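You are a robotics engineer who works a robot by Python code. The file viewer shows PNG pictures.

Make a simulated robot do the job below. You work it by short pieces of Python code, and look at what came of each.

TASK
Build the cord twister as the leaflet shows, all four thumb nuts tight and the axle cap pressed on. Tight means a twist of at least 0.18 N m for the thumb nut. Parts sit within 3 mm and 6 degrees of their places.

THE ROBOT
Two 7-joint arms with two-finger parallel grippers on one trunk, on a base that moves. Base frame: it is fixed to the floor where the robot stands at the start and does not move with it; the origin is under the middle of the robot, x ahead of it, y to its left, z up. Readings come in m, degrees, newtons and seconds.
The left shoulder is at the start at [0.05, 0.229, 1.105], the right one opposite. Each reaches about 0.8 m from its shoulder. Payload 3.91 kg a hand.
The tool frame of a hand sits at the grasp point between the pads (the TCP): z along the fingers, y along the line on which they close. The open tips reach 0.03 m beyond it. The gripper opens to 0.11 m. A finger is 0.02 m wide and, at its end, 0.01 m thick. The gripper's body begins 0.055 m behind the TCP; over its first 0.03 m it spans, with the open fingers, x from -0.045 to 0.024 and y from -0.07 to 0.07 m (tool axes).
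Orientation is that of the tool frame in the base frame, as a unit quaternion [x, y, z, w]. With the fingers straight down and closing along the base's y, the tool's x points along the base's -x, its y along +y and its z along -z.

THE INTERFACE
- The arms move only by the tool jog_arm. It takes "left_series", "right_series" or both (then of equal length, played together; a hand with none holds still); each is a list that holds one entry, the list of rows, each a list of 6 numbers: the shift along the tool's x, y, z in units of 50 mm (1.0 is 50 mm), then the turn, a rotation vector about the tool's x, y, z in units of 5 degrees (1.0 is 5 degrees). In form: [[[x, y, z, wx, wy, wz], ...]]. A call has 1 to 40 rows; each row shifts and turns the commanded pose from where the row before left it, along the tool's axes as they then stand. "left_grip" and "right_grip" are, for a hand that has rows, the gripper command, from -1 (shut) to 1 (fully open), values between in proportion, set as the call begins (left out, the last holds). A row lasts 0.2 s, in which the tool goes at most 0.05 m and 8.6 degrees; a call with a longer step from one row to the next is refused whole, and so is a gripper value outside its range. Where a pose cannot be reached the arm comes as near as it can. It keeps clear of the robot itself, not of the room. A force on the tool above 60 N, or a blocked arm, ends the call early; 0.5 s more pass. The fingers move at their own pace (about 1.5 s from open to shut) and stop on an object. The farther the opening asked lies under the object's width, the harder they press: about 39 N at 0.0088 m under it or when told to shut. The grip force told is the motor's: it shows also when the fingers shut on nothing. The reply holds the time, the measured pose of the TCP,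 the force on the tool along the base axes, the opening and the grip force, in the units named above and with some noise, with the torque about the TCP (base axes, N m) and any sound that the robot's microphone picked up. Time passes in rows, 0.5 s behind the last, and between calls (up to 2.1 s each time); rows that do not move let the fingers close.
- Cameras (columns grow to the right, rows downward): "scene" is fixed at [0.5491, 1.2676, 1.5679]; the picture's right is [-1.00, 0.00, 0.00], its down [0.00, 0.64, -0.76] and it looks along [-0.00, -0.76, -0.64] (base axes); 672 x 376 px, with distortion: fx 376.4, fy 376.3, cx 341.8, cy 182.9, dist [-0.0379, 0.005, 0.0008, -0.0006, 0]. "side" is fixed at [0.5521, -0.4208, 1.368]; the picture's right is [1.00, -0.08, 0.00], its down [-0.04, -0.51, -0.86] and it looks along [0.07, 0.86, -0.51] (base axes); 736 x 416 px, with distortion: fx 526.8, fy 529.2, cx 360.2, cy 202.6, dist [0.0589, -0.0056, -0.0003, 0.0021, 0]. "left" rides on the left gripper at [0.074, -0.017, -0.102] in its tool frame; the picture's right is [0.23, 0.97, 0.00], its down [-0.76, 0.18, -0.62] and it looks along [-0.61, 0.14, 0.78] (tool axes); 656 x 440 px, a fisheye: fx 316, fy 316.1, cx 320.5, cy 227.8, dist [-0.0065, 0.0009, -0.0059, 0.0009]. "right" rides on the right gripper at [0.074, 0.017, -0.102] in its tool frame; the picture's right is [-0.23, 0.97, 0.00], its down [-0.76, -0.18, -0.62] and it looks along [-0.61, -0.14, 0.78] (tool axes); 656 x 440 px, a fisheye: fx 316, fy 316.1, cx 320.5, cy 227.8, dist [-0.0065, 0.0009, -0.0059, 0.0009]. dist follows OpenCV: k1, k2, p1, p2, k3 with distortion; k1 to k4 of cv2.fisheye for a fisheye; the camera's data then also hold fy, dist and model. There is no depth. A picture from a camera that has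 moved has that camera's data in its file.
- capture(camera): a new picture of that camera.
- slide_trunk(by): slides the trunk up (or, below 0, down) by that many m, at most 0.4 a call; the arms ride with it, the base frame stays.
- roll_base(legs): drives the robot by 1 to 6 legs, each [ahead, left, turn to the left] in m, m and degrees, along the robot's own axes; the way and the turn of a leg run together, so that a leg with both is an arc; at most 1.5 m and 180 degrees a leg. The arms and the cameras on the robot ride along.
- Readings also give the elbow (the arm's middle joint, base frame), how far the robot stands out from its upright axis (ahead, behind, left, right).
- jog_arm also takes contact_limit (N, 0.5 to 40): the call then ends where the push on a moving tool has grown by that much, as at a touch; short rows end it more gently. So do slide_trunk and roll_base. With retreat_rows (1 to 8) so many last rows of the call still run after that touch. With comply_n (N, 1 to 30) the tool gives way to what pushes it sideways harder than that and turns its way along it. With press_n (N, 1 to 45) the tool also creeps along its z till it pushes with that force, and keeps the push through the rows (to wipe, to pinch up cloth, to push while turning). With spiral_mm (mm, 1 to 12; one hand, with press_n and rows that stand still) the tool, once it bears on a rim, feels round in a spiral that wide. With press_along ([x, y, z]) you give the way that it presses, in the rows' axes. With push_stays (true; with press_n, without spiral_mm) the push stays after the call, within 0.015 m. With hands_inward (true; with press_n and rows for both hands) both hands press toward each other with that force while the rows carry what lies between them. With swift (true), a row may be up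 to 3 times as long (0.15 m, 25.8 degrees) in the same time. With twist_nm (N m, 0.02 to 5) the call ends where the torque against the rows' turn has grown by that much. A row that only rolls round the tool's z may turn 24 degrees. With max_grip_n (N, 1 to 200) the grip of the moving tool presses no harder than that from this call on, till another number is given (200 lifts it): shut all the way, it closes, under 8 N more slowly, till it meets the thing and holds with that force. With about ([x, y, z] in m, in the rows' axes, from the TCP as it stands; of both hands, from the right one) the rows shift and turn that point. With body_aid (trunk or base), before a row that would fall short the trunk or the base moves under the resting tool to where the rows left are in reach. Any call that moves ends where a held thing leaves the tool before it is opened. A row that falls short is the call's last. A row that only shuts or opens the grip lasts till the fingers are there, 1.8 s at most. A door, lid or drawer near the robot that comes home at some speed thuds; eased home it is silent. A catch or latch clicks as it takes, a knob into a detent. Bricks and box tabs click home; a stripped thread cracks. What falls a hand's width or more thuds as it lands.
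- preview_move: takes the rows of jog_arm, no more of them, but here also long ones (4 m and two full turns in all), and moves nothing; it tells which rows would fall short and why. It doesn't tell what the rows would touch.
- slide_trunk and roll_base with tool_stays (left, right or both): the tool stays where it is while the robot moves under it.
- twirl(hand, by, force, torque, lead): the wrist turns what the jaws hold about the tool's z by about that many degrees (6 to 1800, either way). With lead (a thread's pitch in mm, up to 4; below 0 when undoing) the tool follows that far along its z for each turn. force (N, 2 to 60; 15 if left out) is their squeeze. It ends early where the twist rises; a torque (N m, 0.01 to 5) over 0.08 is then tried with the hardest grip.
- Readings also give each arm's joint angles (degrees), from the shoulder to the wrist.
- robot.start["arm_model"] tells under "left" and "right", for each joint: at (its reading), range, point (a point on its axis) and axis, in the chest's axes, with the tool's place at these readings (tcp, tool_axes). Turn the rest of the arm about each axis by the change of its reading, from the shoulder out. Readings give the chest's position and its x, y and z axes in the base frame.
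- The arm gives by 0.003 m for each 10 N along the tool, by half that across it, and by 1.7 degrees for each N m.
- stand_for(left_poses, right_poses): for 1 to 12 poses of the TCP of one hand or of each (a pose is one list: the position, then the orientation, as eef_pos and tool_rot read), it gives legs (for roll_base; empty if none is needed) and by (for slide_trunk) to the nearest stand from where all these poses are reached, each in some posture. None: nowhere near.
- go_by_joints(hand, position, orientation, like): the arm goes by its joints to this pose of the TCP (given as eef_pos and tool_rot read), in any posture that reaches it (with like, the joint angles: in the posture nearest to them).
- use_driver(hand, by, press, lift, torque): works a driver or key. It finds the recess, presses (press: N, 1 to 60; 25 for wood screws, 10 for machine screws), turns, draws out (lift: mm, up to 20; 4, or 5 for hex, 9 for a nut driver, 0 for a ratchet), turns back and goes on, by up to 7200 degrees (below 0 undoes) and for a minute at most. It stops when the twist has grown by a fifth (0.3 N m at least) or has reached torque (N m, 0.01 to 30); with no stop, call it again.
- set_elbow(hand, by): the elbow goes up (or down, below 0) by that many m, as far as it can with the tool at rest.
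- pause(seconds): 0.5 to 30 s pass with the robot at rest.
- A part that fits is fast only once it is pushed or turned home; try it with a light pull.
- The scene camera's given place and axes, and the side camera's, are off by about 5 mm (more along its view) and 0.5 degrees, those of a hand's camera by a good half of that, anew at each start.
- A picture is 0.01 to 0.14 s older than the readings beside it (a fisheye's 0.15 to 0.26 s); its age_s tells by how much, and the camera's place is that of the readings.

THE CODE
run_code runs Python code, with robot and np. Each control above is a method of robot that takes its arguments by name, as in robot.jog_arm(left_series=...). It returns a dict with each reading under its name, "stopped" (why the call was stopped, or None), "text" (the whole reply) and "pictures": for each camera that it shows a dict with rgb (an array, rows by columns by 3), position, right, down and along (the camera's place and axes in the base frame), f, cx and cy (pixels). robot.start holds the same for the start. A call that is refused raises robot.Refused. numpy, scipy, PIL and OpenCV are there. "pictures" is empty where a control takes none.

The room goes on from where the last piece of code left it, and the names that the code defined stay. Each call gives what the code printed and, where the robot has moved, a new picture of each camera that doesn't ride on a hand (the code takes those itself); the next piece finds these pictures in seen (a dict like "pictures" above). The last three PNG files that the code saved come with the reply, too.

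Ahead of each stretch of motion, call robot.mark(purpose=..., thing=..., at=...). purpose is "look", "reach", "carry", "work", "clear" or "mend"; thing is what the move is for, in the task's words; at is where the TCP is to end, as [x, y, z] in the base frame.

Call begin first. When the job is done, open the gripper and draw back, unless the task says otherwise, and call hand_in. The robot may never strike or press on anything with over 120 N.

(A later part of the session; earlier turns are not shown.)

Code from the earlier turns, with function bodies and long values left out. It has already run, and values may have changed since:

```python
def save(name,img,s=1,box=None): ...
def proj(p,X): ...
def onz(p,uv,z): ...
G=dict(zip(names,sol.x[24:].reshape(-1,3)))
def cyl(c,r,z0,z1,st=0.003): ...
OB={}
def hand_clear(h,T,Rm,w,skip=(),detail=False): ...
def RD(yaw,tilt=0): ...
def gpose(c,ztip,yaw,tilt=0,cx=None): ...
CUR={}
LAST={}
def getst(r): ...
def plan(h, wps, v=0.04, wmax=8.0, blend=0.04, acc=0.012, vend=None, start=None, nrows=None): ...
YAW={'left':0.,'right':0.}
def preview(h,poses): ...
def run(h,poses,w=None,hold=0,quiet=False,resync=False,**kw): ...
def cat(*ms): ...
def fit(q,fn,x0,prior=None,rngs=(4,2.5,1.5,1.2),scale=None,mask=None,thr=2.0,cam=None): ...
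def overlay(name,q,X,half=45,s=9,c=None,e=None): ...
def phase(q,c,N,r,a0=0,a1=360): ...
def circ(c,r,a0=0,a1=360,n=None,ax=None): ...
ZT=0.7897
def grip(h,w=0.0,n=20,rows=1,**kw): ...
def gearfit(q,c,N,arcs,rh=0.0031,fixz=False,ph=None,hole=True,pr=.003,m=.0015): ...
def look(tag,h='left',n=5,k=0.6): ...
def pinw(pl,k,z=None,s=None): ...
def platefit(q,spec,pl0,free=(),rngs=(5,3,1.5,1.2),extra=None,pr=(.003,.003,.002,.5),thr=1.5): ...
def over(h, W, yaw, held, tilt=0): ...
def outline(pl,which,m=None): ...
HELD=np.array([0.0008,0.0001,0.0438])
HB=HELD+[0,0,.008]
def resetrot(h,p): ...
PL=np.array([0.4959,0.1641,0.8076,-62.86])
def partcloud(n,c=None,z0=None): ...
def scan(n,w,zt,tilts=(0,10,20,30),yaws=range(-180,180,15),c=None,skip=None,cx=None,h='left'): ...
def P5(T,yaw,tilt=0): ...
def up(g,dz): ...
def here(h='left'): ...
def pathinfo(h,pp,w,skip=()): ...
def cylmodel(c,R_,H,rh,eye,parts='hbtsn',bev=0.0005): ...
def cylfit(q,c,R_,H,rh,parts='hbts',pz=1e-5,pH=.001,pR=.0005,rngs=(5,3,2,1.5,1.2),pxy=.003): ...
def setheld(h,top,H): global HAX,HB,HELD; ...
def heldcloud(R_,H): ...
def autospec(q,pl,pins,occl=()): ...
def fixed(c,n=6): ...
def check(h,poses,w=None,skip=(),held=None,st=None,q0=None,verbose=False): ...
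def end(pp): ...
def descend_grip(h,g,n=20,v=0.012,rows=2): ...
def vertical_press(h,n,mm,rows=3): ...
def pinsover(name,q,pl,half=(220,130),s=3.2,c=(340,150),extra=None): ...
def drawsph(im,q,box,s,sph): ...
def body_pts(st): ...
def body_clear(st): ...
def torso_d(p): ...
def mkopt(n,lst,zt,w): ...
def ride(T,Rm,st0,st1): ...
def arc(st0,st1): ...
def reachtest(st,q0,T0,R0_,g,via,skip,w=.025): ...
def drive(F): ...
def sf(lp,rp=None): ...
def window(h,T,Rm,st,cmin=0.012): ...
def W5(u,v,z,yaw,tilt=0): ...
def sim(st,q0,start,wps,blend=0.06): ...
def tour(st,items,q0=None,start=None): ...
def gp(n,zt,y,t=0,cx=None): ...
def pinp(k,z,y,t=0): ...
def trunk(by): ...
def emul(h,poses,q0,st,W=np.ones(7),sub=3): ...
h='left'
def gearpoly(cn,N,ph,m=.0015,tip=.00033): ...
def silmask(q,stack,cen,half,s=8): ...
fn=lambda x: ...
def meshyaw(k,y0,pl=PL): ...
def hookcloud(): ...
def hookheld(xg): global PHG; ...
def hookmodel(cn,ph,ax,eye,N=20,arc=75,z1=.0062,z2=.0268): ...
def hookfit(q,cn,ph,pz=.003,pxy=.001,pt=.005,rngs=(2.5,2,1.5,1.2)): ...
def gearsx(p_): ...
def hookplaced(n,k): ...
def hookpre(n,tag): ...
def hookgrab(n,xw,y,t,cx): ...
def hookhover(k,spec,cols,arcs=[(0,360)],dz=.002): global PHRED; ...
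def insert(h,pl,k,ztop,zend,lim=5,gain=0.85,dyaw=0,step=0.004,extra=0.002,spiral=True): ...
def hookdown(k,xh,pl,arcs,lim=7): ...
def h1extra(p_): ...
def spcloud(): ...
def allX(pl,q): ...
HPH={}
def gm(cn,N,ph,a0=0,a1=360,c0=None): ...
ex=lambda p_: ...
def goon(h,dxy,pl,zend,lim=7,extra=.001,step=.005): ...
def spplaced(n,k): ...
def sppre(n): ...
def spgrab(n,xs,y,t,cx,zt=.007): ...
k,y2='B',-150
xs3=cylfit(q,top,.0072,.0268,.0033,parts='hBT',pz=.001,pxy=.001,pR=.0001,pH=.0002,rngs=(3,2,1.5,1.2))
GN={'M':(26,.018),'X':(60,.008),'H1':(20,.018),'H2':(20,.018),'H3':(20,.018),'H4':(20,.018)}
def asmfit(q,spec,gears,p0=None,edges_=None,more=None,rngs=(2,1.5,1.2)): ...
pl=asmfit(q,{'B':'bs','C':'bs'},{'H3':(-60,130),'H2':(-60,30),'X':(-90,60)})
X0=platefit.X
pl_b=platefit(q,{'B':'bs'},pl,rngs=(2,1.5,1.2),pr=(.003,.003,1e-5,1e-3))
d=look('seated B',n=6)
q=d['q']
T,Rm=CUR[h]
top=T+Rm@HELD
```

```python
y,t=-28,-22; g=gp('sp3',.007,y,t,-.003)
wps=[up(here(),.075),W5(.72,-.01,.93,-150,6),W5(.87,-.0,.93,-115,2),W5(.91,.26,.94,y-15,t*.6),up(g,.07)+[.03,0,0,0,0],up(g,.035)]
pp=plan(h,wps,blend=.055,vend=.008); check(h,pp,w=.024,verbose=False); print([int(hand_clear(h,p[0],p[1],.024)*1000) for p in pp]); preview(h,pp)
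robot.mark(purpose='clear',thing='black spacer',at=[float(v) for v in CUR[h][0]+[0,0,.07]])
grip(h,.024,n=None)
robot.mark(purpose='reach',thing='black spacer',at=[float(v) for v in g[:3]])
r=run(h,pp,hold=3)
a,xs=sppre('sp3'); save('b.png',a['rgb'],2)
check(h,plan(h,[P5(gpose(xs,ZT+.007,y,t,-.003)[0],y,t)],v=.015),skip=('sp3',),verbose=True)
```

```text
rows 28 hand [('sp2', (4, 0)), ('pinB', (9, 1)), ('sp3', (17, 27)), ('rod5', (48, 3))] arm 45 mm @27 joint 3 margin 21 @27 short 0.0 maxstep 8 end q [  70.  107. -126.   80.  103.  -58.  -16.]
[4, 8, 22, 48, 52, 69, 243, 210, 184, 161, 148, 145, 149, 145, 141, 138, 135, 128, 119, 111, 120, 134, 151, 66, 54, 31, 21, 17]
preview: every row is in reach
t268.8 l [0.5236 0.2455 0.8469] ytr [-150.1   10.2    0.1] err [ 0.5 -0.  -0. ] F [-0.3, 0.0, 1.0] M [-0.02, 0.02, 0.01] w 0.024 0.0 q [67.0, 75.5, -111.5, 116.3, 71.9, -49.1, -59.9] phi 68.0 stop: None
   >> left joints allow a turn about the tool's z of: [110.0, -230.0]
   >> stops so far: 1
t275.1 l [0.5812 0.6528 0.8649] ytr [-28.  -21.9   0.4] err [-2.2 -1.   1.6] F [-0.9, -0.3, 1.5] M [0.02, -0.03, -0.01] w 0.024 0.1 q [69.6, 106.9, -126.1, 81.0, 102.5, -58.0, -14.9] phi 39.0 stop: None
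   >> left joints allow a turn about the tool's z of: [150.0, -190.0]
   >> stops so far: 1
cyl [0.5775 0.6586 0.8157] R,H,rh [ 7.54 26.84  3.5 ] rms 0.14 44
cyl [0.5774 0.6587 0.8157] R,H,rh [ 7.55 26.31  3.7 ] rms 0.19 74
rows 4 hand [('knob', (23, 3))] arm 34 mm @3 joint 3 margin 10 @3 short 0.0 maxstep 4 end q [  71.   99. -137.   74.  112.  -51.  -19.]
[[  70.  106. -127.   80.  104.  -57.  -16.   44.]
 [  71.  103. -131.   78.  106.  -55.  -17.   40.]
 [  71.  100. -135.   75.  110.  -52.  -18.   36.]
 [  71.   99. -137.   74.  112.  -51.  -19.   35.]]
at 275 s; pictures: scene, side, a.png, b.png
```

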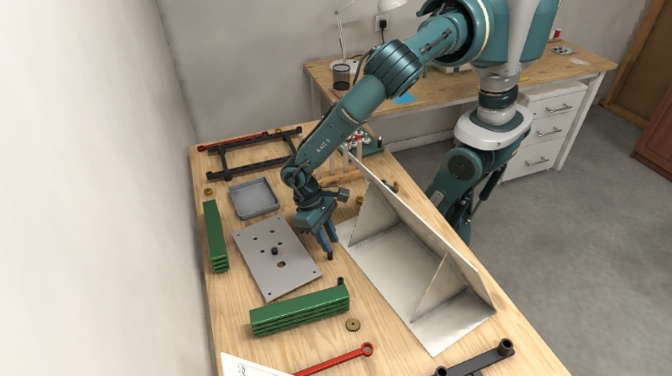

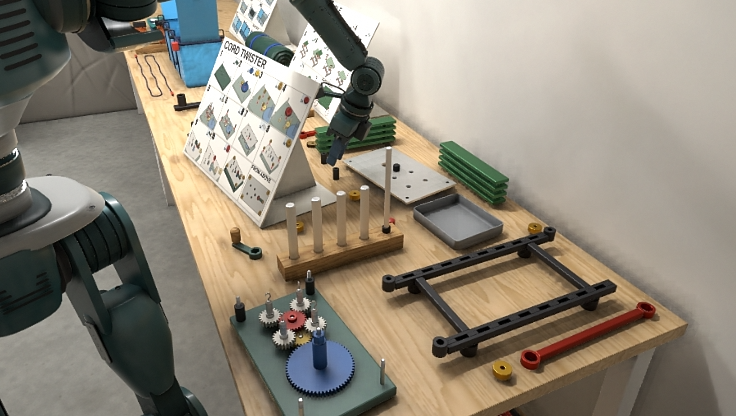

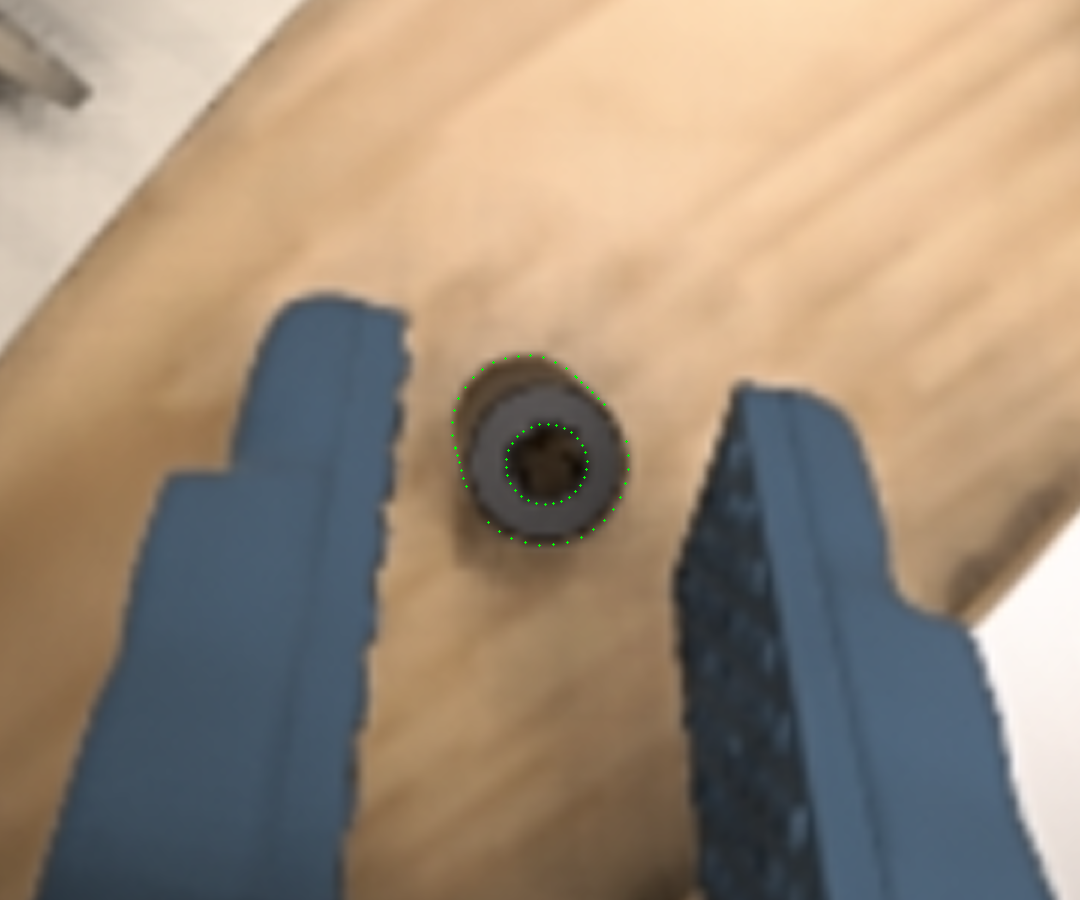

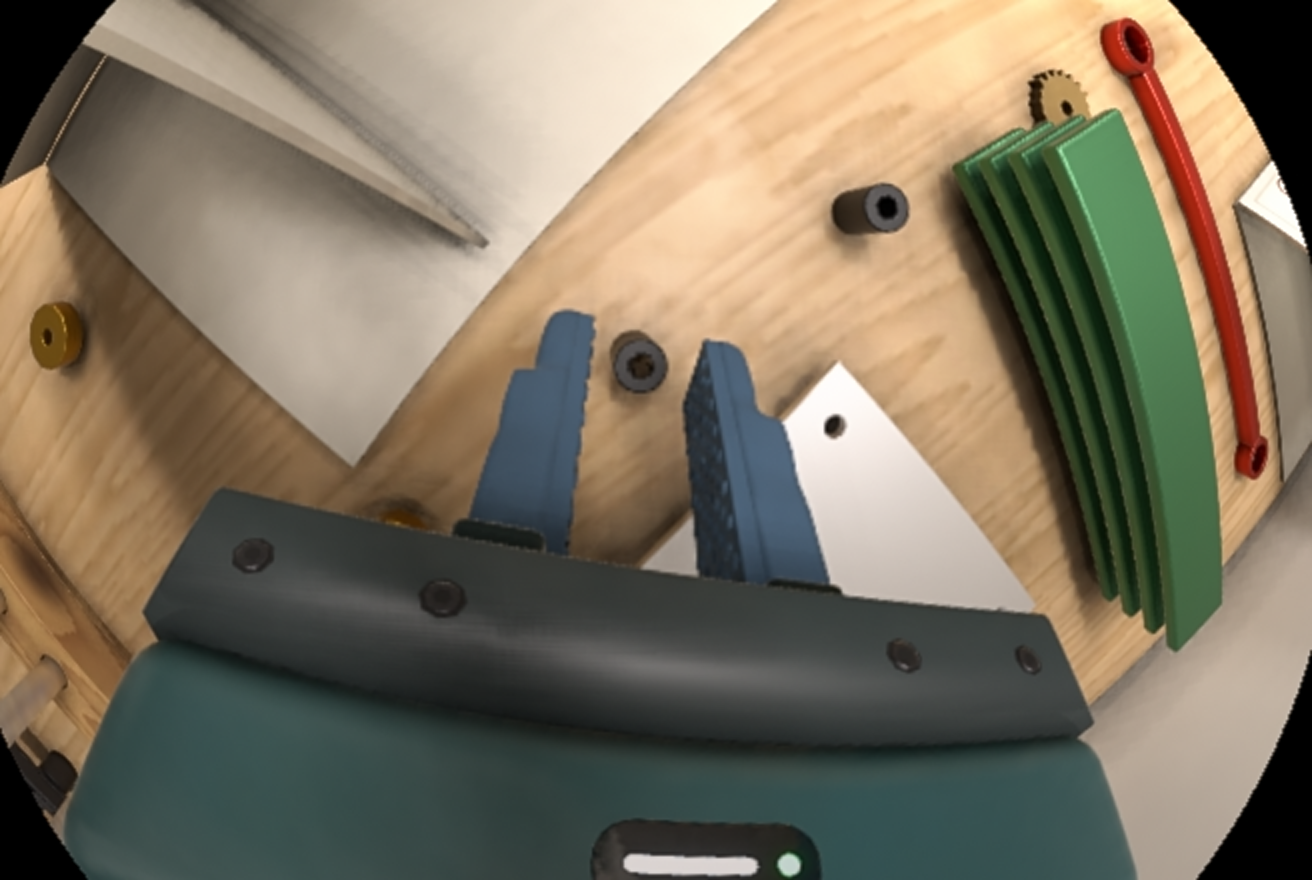

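```python
A_SP3=a; q=a['q']
x4=cylfit(q,onz(q,np.array([886/2-.25,207/2-.25]),ZT+.026),.0074,.0265,.0035,parts='hbts',pz=1e-5,pR=.0002); G['sp4']=x4[:3].copy(); OB['sp4']=cyl(x4,.0075,ZT,ZT+.026)
def spgrab(n,xs,y,t,cx,zt=.007):
    G[n]=np.r_[xs[:2],ZT+.026]; g=gp(n,zt,y,t,cx)
    robot.mark(purpose='reach',thing='black spacer',at=[float(v) for v in g[:3]])
    r=run(h,plan(h,[g],v=.015,acc=.006),contact_limit=4)
    if r['stopped']: return None,None
    grip(h,0,12,4)
    b=look('grip '+n,n=8); xg=sptop(b['q'],xs[:3]); setheld(h,xg,.026); print(HELD*1000,HB*1000); del OB[n]
    t_=overlay(None,b['q'],sptop.X,half=(50,55),s=7); save('b.png',np.clip(t_*1.8,0,255).astype(np.uint8)); return b,xg
def sptop(q,c,rngs=(3,2,1.5,1.2)):
    y=YAW[h]; fn=lambda x:cat(circ([x[0],x[1],c[2]],x[2],n=30),circ([x[0],x[1],c[2]-.0005],x[3],y-40,y+40,12),circ([x[0],x[1],c[2]-.0265],x[3],y+180-25,y+180+25,8))
    x=fit(q,fn,[c[0],c[1],.0036,.0075],prior=[.002,.002,.0003,.0002],rngs=rngs,thr=1.2); sptop.X=fn(x)[0]; print('top',x,'d',(x[:2]-c[:2])*1000,fit.rms); return np.r_[x[:2],c[2]]
b,xg=spgrab('sp3',xs,y,t,-.003)
for k,y2 in [('D',-28),('D',-60),('D',-90),('C',-28),('C',0)]:
    tgt=over(h,pinw(PL,k,.053),y2,HB,t); endp=up(tgt,-.053)
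    print(k,y2,hand_clear(h,endp[:3],RD(y2,t),.023,skip=('pin'+k,'base'),detail=True))
    pp=plan(h,[up(here(),.07)+[.02,0,0,0,0],W5(.90,.26,.93,y,t*.6),W5(.86,-.03,.93,y,-10),W5(.60,-.2,.93,y2,t),tgt] if k=='D' else [up(here(),.07)+[.02,0,0,0,0],W5(.90,.26,.93,y,t*.6),W5(.86,-.03,.93,y,-10),up(tgt,.02)+[.03,.01,0,0,0],tgt],blend=.05,vend=.006); qq=check(h,pp,held=spcloud()); check(h,plan(h,[endp],start=end(pp)),q0=qq,skip=('pin'+k,))
```

```text
cyl [0.5508 0.7405 0.8157] R,H,rh [ 7.41 26.66  3.41] rms 0.11 74
t277.1 l [0.5859 0.655  0.8264] ytr [-27.7 -22.   -0.1] err [ 1.   0.3 -1.9] F [-0.2, -0.3, 0.4] M [0.05, 0.0, 0.0] w 0.024 0.1 q [66.3, 97.5, -134.5, 73.3, 115.1, -49.2, -20.4] phi 26.0 stop: None
   >> left joints allow a turn about the tool's z of: [150.0, -190.0]
   >> stops so far: 1
t278.9 l [0.5861 0.655  0.8264] ytr [-27.8 -21.9  -0.1] err [ 1.2  0.3 -1.9] F [1.0, 0.8, -0.4] M [0.03, 0.03, -0.01] w 0.0145 10.3 q [66.3, 97.5, -134.5, 73.3, 115.1, -49.2, -20.3] phi 26.0 stop: None
   >> left joints allow a turn about the tool's z of: [150.0, -190.0]
   >> stops so far: 1
top [0.5776 0.6593 0.0036 0.007 ] d [0.2259 0.632 ] 0.24115721489959038
[ 3.9862  0.1658 14.3398] [-5.7315  0.1859 38.4555]
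D -28 [(0.0172, 'blue'), (0.0444, 'pinX'), (0.056, 'pinC'), (0.09, 'g1')]
rows 29 hand [('pinD', (18, 28)), ('knob', (29, 0)), ('pinC', (44, 23)), ('blue', (47, 24))] arm 39 mm @0 joint 3 margin 14 @0 short 0.0 maxstep 7 end q [  76.   27. -103.   71.  104.  -79.   58.]
  held [42 39 45 58 66 73 79 83 75 76 76 74 72 60 59 64 68 60 62 62 64 43 38 46 44 25 14 11 10]
rows 5 hand [('base', (6, 4)), ('blue', (58, 0))] arm 135 mm @4 joint 6 margin 37 @0 short 0.0 maxstep 3 end q [  71.   23. -104.   62.  103.  -75.   54.]
D -60 [(0.0173, 'blue'), (0.0599, 'pinX'), (0.0974, 'g1'), (0.1005, 'yel')]
rows 29 hand [('pinD', (18, 28)), ('knob', (29, 0)), ('pinC', (46, 23)), ('rod5', (61, 11))] arm 39 mm @0 joint 3 margin 14 @0 short 0.1 maxstep 7 end q [  77.   20. -105.   68.   98.  -86.   32.]
  held [42 39 45 59 66 73 79 83 75 77 76 74 71 59 59 65 67 60 62 62 64 44 37 45 45 25 14 11 10]
rows 5 hand [('base', (6, 4)), ('blue', (57, 0))] arm 135 mm @4 joint 6 margin 29 @0 short 0.0 maxstep 3 end q [  71.   16. -106.   59.   96.  -82.   28.]
D -90 [(0.0253, 'blue'), (0.0681, 'pinX'), (0.0876, 'pinC'), (0.0994, 'g1')]
rows 29 hand [('pinD', (18, 28)), ('knob', (29, 0)), ('blue', (54, 23)), ('rod5', (61, 11))] arm 39 mm @0 joint 3 margin 14 @0 short 0.1 maxstep 7 end q [  78.   17. -107.   71.   90.  -88.   11.]
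  held [42 39 45 59 66 73 79 83 75 78 75 74 70 59 59 66 66 61 62 62 63 44 37 44 45 25 14 11 10]
rows 5 hand [('base', (6, 4)), ('blue', (62, 0))] arm 135 mm @4 joint 6 margin 27 @0 short 0.0 maxstep 3 end q [  73.   14. -109.   63.   88.  -84.    8.]
C -28 [(0.0276, 'blue'), (0.0511, 'frame'), (0.0705, 'pinX'), (0.0888, 'pinD')]
rows 26 hand [('pinC', (18, 25)), ('knob', (29, 0)), ('rod5', (62, 11)), ('leaflet', (62, 3))] arm 39 mm @0 joint 3 margin 14 @0 short 0.1 maxstep 7 end q [  76.   33. -102.   59.  105.  -83.   40.]
  held [42 39 45 58 65 73 79 82 76 76 76 74 73 60 58 62 65 55 55 54 52 45 28 17 12 10]
rows 5 hand [('base', (6, 4)), ('blue', (64, 0))] arm 135 mm @4 joint 6 margin 32 @0 short 0.0 maxstep 3 end q [  70.   28. -103.   49.  105.  -79.   35.]
C 0 [(0.0236, 'blue'), (0.0564, 'frame'), (0.0664, 'pinX'), (0.0902, 'g2')]
rows 25 hand [('pinC', (18, 24)), ('knob', (29, 0)), ('rod5', (62, 11)), ('frame', (63, 20))] arm 39 mm @0 joint 3 margin 14 @0 short 0.0 maxstep 9 end q [  75.   40. -101.   65.  110.  -75.   65.]
  held [42 39 46 60 67 74 80 82 74 77 75 74 65 58 59 67 57 55 56 52 48 29 18 12 10]
rows 5 hand [('base', (6, 4)), ('blue', (61, 0))] arm 135 mm @4 joint 6 margin 40 @0 short 0.0 maxstep 3 end q [  69.   35. -101.   56.  110.  -71.   60.]
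at 279 s; pictures: scene, side, b.png
```

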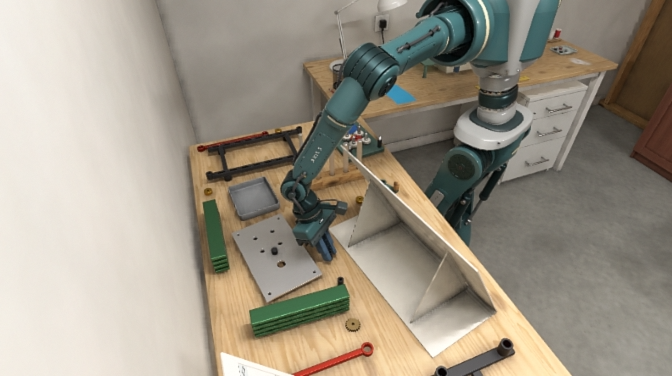

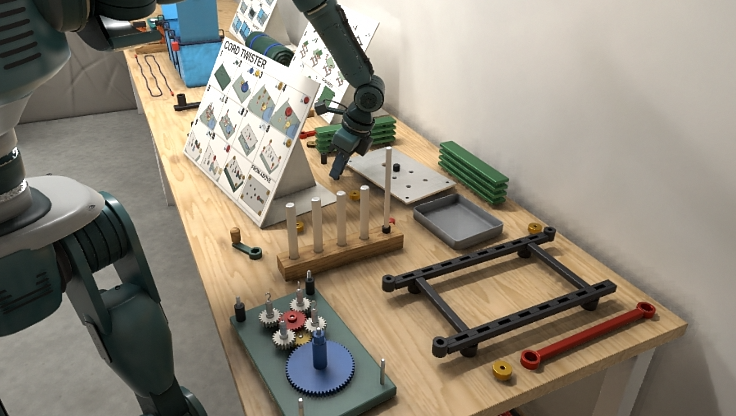

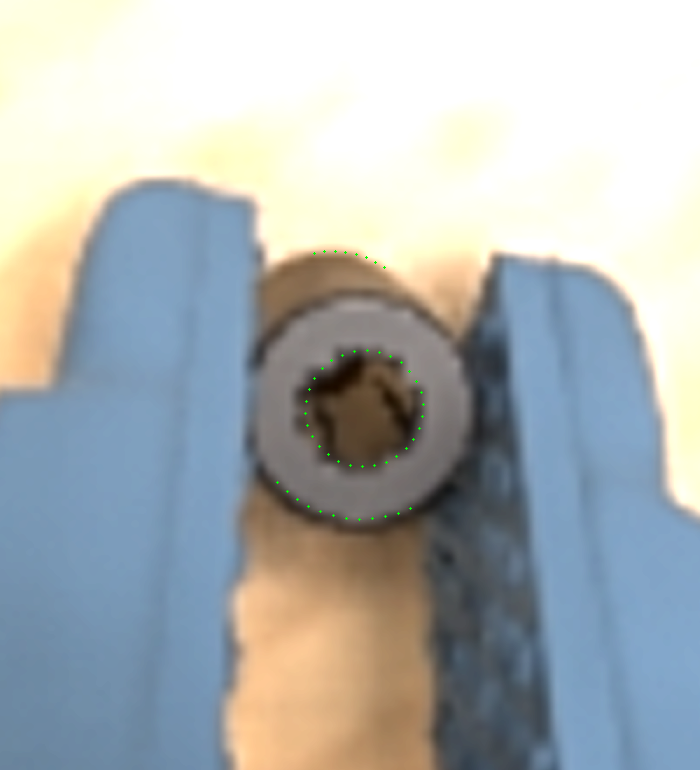

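```python
HELD[1]=-.0001; HB[1]=-.0001
k,y2='D',-28
tgt=over(h,pinw(PL,k,.053),y2,HB,t)
pp=plan(h,[up(here(),.07)+[.02,0,0,0,0],W5(.90,.26,.93,y,t*.6),W5(.85,-.03,.93,y,-10),W5(.58,-.2,.93,y2,t),tgt],blend=.05,vend=.006); check(h,pp,held=spcloud())
robot.mark(purpose='carry',thing='black spacer',at=[float(v) for v in tgt[:3]])
r=run(h,pp,hold=3)
c=look('hover D',n=8); q=c['q']; T,Rm=CUR[h]; top=T+Rm@HELD
xs3=sptop(q,top)
overlay('a.png',q,np.vstack([allX(PL,q),sptop.X]),half=(250,170),s=2.4,c=(330,170))
```

```text
rows 28 hand [('pinD', (18, 27)), ('knob', (29, 0)), ('pinC', (46, 22)), ('blue', (49, 23))] arm 39 mm @0 joint 3 margin 14 @0 short 0.0 maxstep 7 end q [  76.   27. -102.   71.  104.  -79.   58.]
  held [43 39 46 60 67 74 80 83 74 76 74 74 66 59 60 68 61 61 65 63 45 40 47 48 27 15 11 10]
t285.2 l [0.5203 0.0013 0.8987] ytr [-28.  -21.9  -0.2] err [-0.5  1.3  0.3] F [0.5, 0.4, -0.2] M [-0.03, 0.02, -0.01] w 0.0145 10.6 q [71.7, 27.7, -94.7, 71.3, 98.1, -83.0, 59.1] phi 89.0 stop: None
   >> left joints allow a turn about the tool's z of: [230.0, -110.0]
   >> stops so far: 1
top [0.5131 0.0047 0.0035 0.0075] d [0.445  0.0362] 0.21840923064903506
at 285 s; pictures: scene, side, a.png
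```

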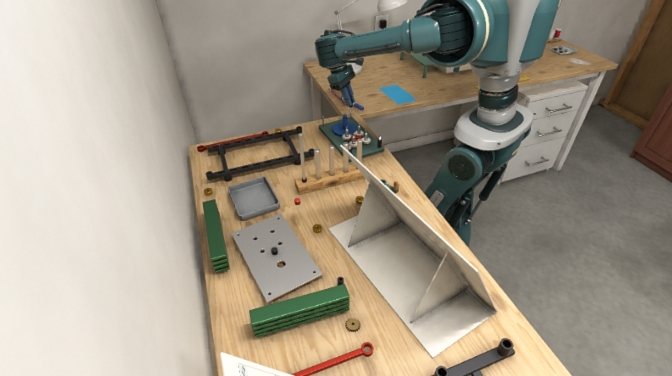

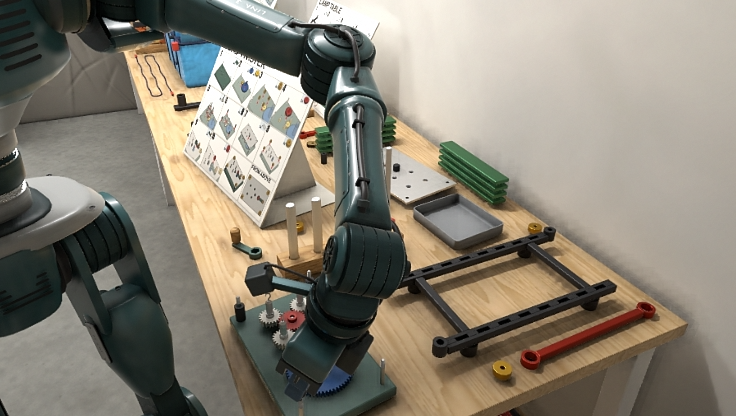

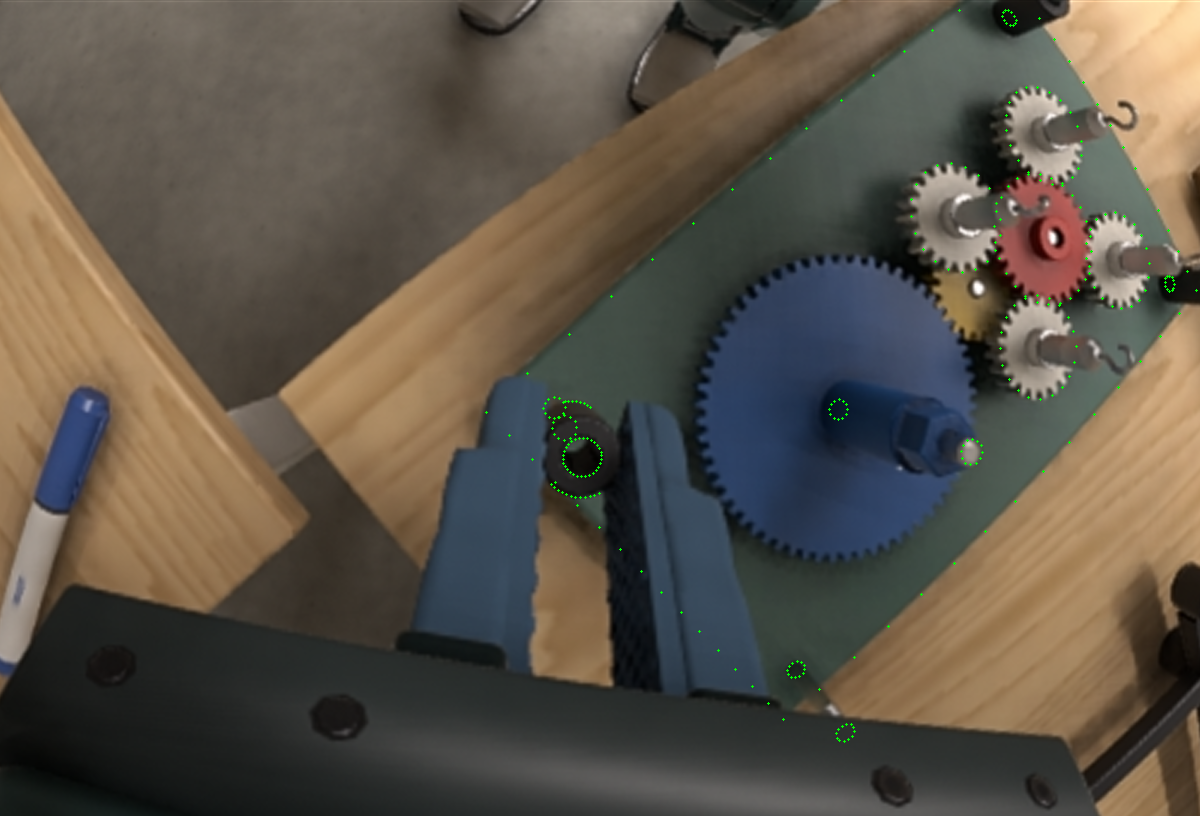

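```python
pl=asmfit(q,{'C':'b'},{'X':(130,400),'H4':(150,400),'H1':(130,330),'H3':(200,340)},edges_={'b0':(.05,.85)}); X0=platefit.X
xb=gearfit(q,pinw(pl,'X',.008),60,[(130,400)],hole=False,ph=HPH['X']); print(xb,(xb[:3]-pinw(pl,'X',.008))*1000)
print('offset',(pinw(pl,'D',0)-xs3[:3])*1000,(pinw(pl,'D',0)-top)*1000)
overlay('a.png',q,X0,half=(150,140),s=3.6,c=(440,150))
cen=proj(q,top[None])[0]
t1=overlay(None,b['q'],sptop.X[:1],half=(25,25),s=12,c=cen); t2=overlay(None,q,np.vstack([circ(pinw(pl,'D',.043),.002)[0],circ(top,.0036)[0],circ(top,.0075)[0]]),half=(25,25),s=12,c=cen); save('b.png',np.hstack([np.clip(t1*1.6,0,255),np.clip(t2*2.8,0,255)]).astype(np.uint8))
```

```text
start shift 0.0 -0.5
plate [0.4958 0.1639 0.8073] -63.06 {} sd [0.03 0.04 0.07] 0.03 rms 0.18 484
[0.5351 0.0863 0.8155 0.8054 0.0004 0.0031] [-0.107  -0.0534  0.2474]
offset [ -1.1061  -0.7987 -79.5313] [ -0.6611  -0.7625 -79.5313]
at 285 s; pictures: a.png, b.png
```

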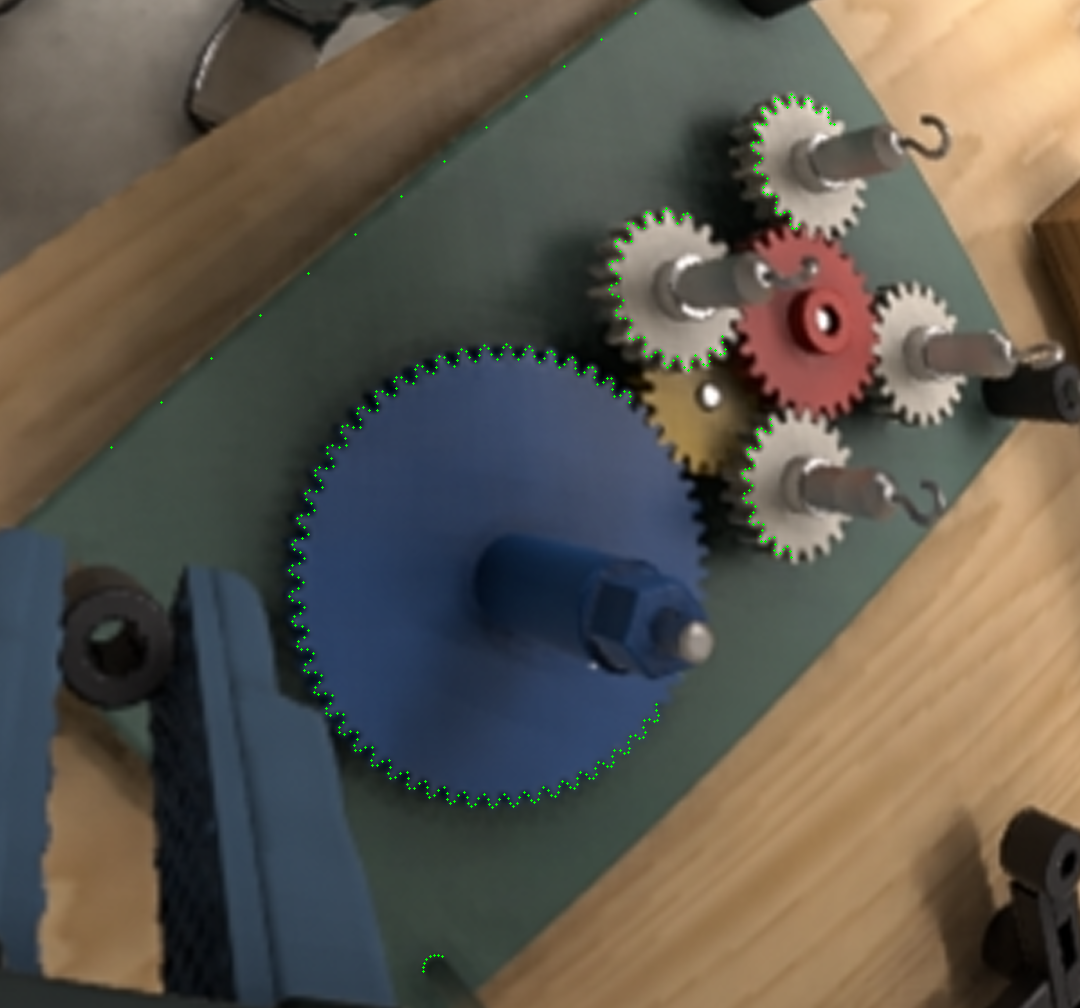

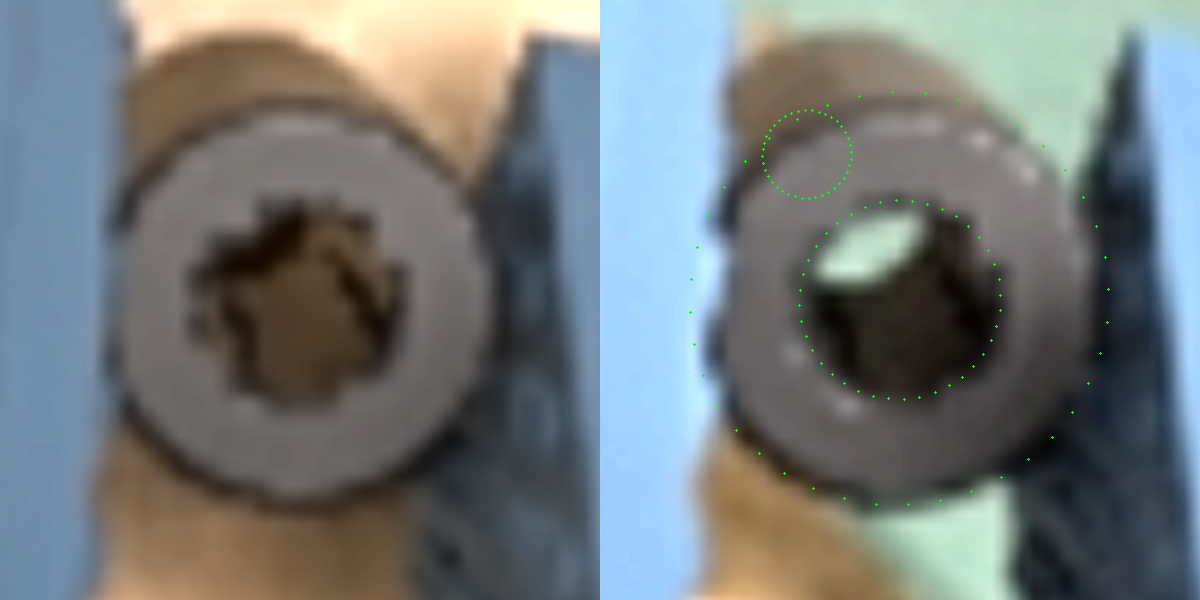

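```python
setheld(h,(xs3+top)/2,.0265)
robot.mark(purpose='carry',thing='black spacer',at=[float(v) for v in over(h,pinw(pl,'D',0),y2,HB,t)[:3]])
left=insert(h,pl,'D',.043,0,lim=6,extra=.001,gain=.9,step=.005)
d=look('seated D',n=6); q=d['q']; T,Rm=CUR[h]; top=T+Rm@HELD
pl2=asmfit(q,{},{'X':(130,400),'H4':(150,400)},p0=pl,edges_={'b0':(.25,.85)}); print('offset',(pinw(pl2,'D',0)-top)*1000)
overlay('a.png',q,np.vstack([platefit.X,circ(top,.0034)[0],circ(top,.007)[0],circ(pinw(pl2,'D',.043),.002)[0]]),half=(170,140),s=3.5,c=(440,170))
```

```text
offset [ -0.88  -0.78 -53.03] gap 10.0
t288.0 l [ 0.5198 -0.0003  0.8468] ytr [-27.9 -21.8  -0.2] err [-0.1 -0.1  2.2] F [-0.2, 0.2, 0.3] M [-0.01, -0.02, 0.01] w 0.0145 10.9 q [67.3, 23.9, -96.8, 63.3, 97.1, -78.4, 54.7] phi 88.0 stop: None
   >> left joints allow a turn about the tool's z of: [220.0, -120.0]
   >> stops so far: 1
bottom now at -1.0 mm
start shift 0.0 -0.5
plate [0.4953 0.1641 0.8068] -63.01 {} sd [0.05 0.04 0.06] 0.04 rms 0.15 368
offset [ -0.1679  -0.0013 -27.404 ]
at 288 s; pictures: scene, side, a.png
```

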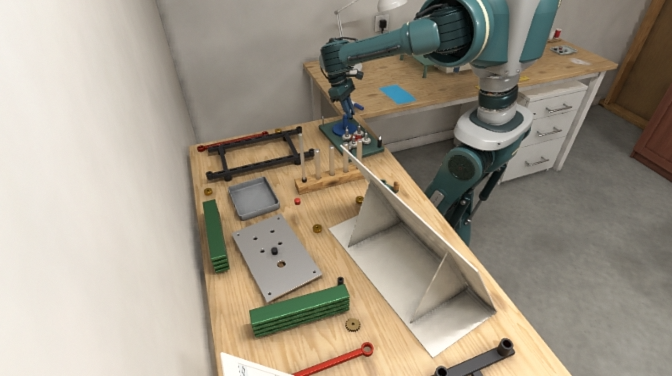

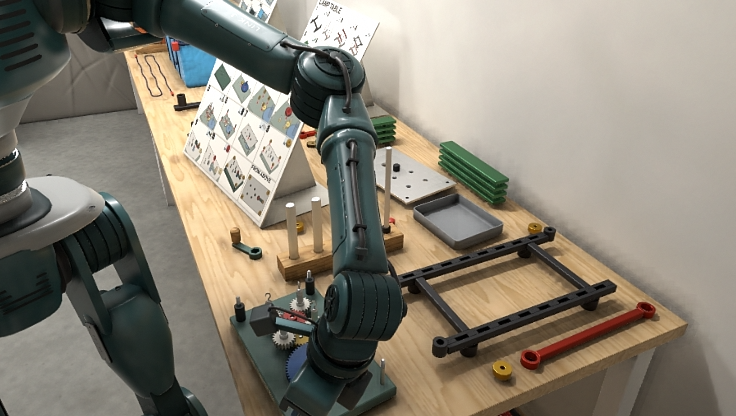

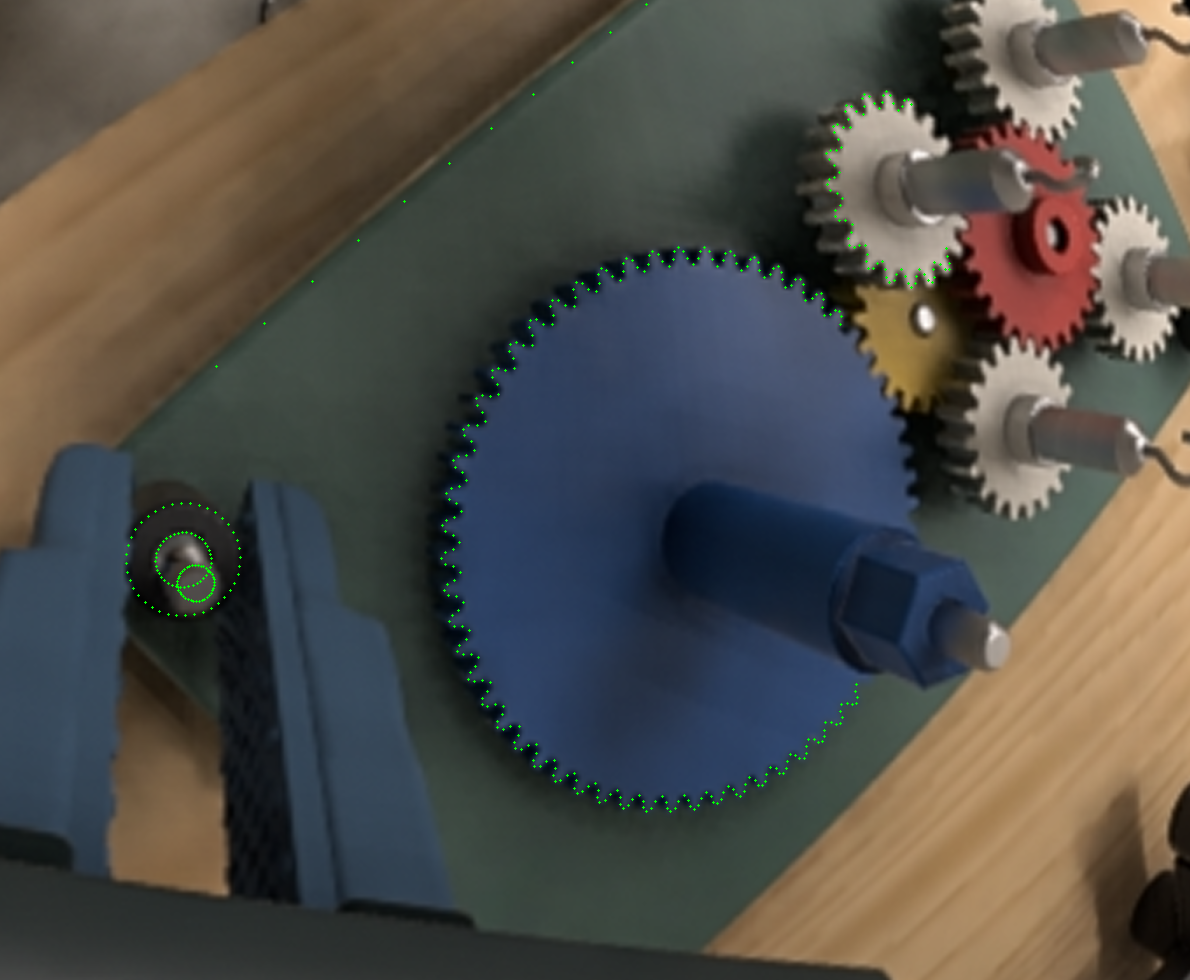

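```python
D_SHOT=d; D_PL=pl2; spplaced('sp3','D'); st=getst(LAST); print(st)
qn=np.array(LAST['left_joint angles'])
for z in (st[3],1.24,1.22,1.204):
    s_=(st[0],st[1],st[2],z); print('z',z)
    T0=CUR[h][0]+[0,0,.085]; q0=emul(h,plan(h,[P5(T0+[0,0,st[3]-z],-28,-22)]),qn,st)[-1][0]; s0=(T0,CUR[h][1])
    for y,t in [(-28,-22),(-40,-22),(-40,-30)]:
        g=gp('sp4',.007,y,t,-.003)
        wps=[W5(.62,-.17,.93,y,-15),W5(.85,-.03,.93,y,-10),W5(.91,.26,.94,y,t*.6),up(g,.075)+[.03,-.015,0,0,0],up(g,.035),g]
        print('  sp4',y,t,int(1000*hand_clear(h,g[:3],RD(y,t),.024,skip=('sp4',))),end=''); tour(s_,[('',wps)],q0=q0,start=s0)
    for y,t in [(31.3,10),(31.3,0),(121.3,0)]:
        g=P5(gpose(G['knob'],.8075,y,t)[0],y,t)
        wps=[W5(.62,-.17,.93,-20,-15),W5(.85,-.03,.93,y*.3,0),W5(.91,.2,.94,y,t),up(g,.05),g]
        print('  knob',y,t,end=''); tour(s_,[('',wps)],q0=q0,start=s0)
```

```text
(np.float64(0.0941), np.float64(0.2313), np.float64(-45.46185669567693), np.float64(1.2605))
z 1.2605
  sp4 -28 -22 17            arm  46@27/28 j3:  2 torso 309 short  0 q[58, 95, -144, 63, 142, -42, -45]
  sp4 -40 -22 20            arm  38@27/28 j3:  2 torso 309 short  0 q[64, 99, -144, 68, 124, -40, -43]
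  sp4 -40 -30 20            arm  39@27/28 j3:  5 torso 309 short  0 q[59, 93, -142, 65, 122, -46, -38]
  knob 31.3 10            arm  61@23/24 j3: 12 torso 309 short  0 q[71, 97, -134, 65, 124, -29, 29]
  knob 31.3 0            arm  71@23/24 j5: 11 torso 309 short  0 q[61, 89, -133, 51, 152, -42, 9]
  knob 121.3 0            arm  71@28/29 j5: 11 torso 309 short  0 q[61, 89, -133, 51, 152, -42, 99]
z 1.24
  sp4 -28 -22 17            arm  36@27/28 j3:  2 torso 303 short  0 q[76, 106, -144, 66, 117, -52, -34]
  sp4 -40 -22 20            arm  28@27/28 j3:  6 torso 303 short  0 q[75, 108, -141, 72, 106, -49, -37]
  sp4 -40 -30 20            arm  33@27/28 j3:  6 torso 303 short  0 q[69, 100, -140, 69, 109, -52, -34]
  knob 31.3 10            arm  53@23/24 j3: 16 torso 303 short  0 q[75, 102, -130, 69, 112, -34, 35]
  knob 31.3 0            arm  65@23/24 j3: 13 torso 303 short  0 q[71, 94, -133, 55, 138, -45, 16]
  knob 121.3 0            arm  65@28/29 j3: 13 torso 303 short  0 q[71, 94, -133, 55, 138, -45, 106]
z 1.22
  sp4 -28 -22 17            arm  25@27/28 j3:  9 torso 297 short  0 q[79, 112, -137, 69, 106, -58, -31]
  sp4 -40 -22 20            arm  18@27/28 j3: 12 torso 297 short  0 q[79, 114, -135, 75, 97, -56, -36]
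  sp4 -40 -30 20            arm  23@27/28 j3: 10 torso 297 short  0 q[74, 107, -136, 72, 99, -59, -32]
  knob 31.3 10            arm  43@23/24 j3: 20 torso 297 short  0 q[79, 106, -126, 71, 104, -39, 38]
  knob 31.3 0            arm  56@23/24 j3: 17 torso 297 short  0 q[77, 99, -130, 58, 126, -49, 21]
  knob 121.3 0            arm  56@28/29 j3: 17 torso 297 short  0 q[77, 99, -130, 58, 126, -49, 111]
z 1.204
  sp4 -28 -22 17            arm  15@27/28 j3: 14 torso 293 short  0 q[82, 116, -132, 72, 100, -64, -30]
  sp4 -40 -22 20            arm  10@27/28 j3: 16 torso 293 short  0 q[81, 118, -130, 77, 92, -62, -35]
  sp4 -40 -30 20            arm  14@27/28 j3: 14 torso 293 short  0 q[78, 111, -132, 74, 93, -65, -31]
  knob 31.3 10            arm  35@23/24 j3: 23 torso 293 short  0 q[81, 110, -123, 73, 99, -44, 39]
  knob 31.3 0            arm  47@23/24 j3: 20 torso 293 short  0 q[81, 103, -126, 61, 118, -53, 24]
  knob 121.3 0            arm  47@28/29 j3: 20 torso 293 short  0 q[81, 103, -126, 61, 118, -53, 114]
at 288 s; pictures: none, as the robot has not moved
```

```python
y,t=-38,-28; g=gp('sp4',.007,y,t,-.004)
wps=[up(here(),.085),W5(.62,-.17,.93,-32,-15),W5(.85,-.03,.93,y,-10),W5(.91,.26,.94,y,t*.6),up(g,.075)+[.03,-.015,0,0,0],up(g,.035)]
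pp=plan(h,wps,blend=.055,vend=.008); qq=check(h,pp,w=.024); print([int(hand_clear(h,p[0],p[1],.024)*1000) for p in pp]); p2=plan(h,[g],start=end(pp)); check(h,p2,w=.024,skip=('sp4',),q0=qq); preview(h,pp+p2)
robot.mark(purpose='clear',thing='black spacer',at=[float(v) for v in CUR[h][0]+[0,0,.07]])
grip(h,.024,n=None)
robot.mark(purpose='reach',thing='black spacer',at=[float(v) for v in g[:3]])
r=run(h,pp,hold=3)
a,xs=sppre('sp4'); save('b.png',a['rgb'],2)
p2=plan(h,[P5(gpose(xs,ZT+.007,y,t,-.004)[0],y,t)],v=.015); check(h,p2,skip=('sp4',),verbose=True); preview(h,p2)
```

```text
rows 30 hand [('sp3', (4, 0)), ('pinD', (9, 1)), ('sp4', (17, 29)), ('slats2', (28, 27))] arm 54 mm @29 joint 3 margin 16 @29 short 0.0 maxstep 7 end q [  60.  103. -131.   71.  111.  -52.  -35.]
[4, 8, 23, 44, 50, 67, 372, 340, 308, 277, 245, 213, 184, 162, 70, 68, 71, 122, 112, 104, 103, 112, 126, 141, 155, 72, 42, 28, 21, 16]
rows 4 hand [('slats2', (19, 0))] arm 40 mm @3 joint 3 margin 3 @3 short 0.0 maxstep 6 end q [  62.   94. -144.   65.  125.  -45.  -40.]
preview: every row is in reach
t288.6 l [ 0.5198 -0.0001  0.8468] ytr [-27.9 -21.8  -0.2] err [ 0.1 -0.   0.7] F [0.2, -0.5, -0.4] M [-0.02, 0.03, -0.02] w 0.0244 0.0 q [67.3, 23.9, -96.8, 63.4, 97.0, -78.4, 54.8] phi 88.0 stop: None
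   >> left joints allow a turn about the tool's z of: [220.0, -120.0]
   >> stops so far: 1
t295.3 l [0.5585 0.734  0.8661] ytr [-38.2 -28.1   0.2] err [-0.7 -0.   3.2] F [0.5, 0.1, -0.9] M [0.02, -0.03, -0.03] w 0.0244 0.0 q [60.5, 104.6, -129.8, 72.1, 108.7, -53.3, -33.4] phi 23.0 stop: None
   >> left joints allow a turn about the tool's z of: [140.0, -210.0]
   >> stops so far: 1
cyl [0.5502 0.7401 0.8157] R,H,rh [ 7.51 25.87  3.5 ] rms 0.12 44
cyl [0.5502 0.7401 0.8157] R,H,rh [ 7.53 25.25  3.61] rms 0.18 74
rows 4 hand [('slats2', (19, 0))] arm 39 mm @3 joint 3 margin 3 @3 short 0.0 maxstep 5 end q [  63.   95. -144.   65.  123.  -45.  -39.]
[[  61.  103. -132.   71.  111.  -52.  -34.   52.]
 [  62.  100. -137.   69.  115.  -49.  -36.   46.]
 [  63.   97. -142.   66.  120.  -47.  -38.   41.]
 [  63.   95. -144.   65.  123.  -45.  -39.   40.]]
preview: every row is in reach
at 295 s; pictures: scene, side, a.png, b.png
```

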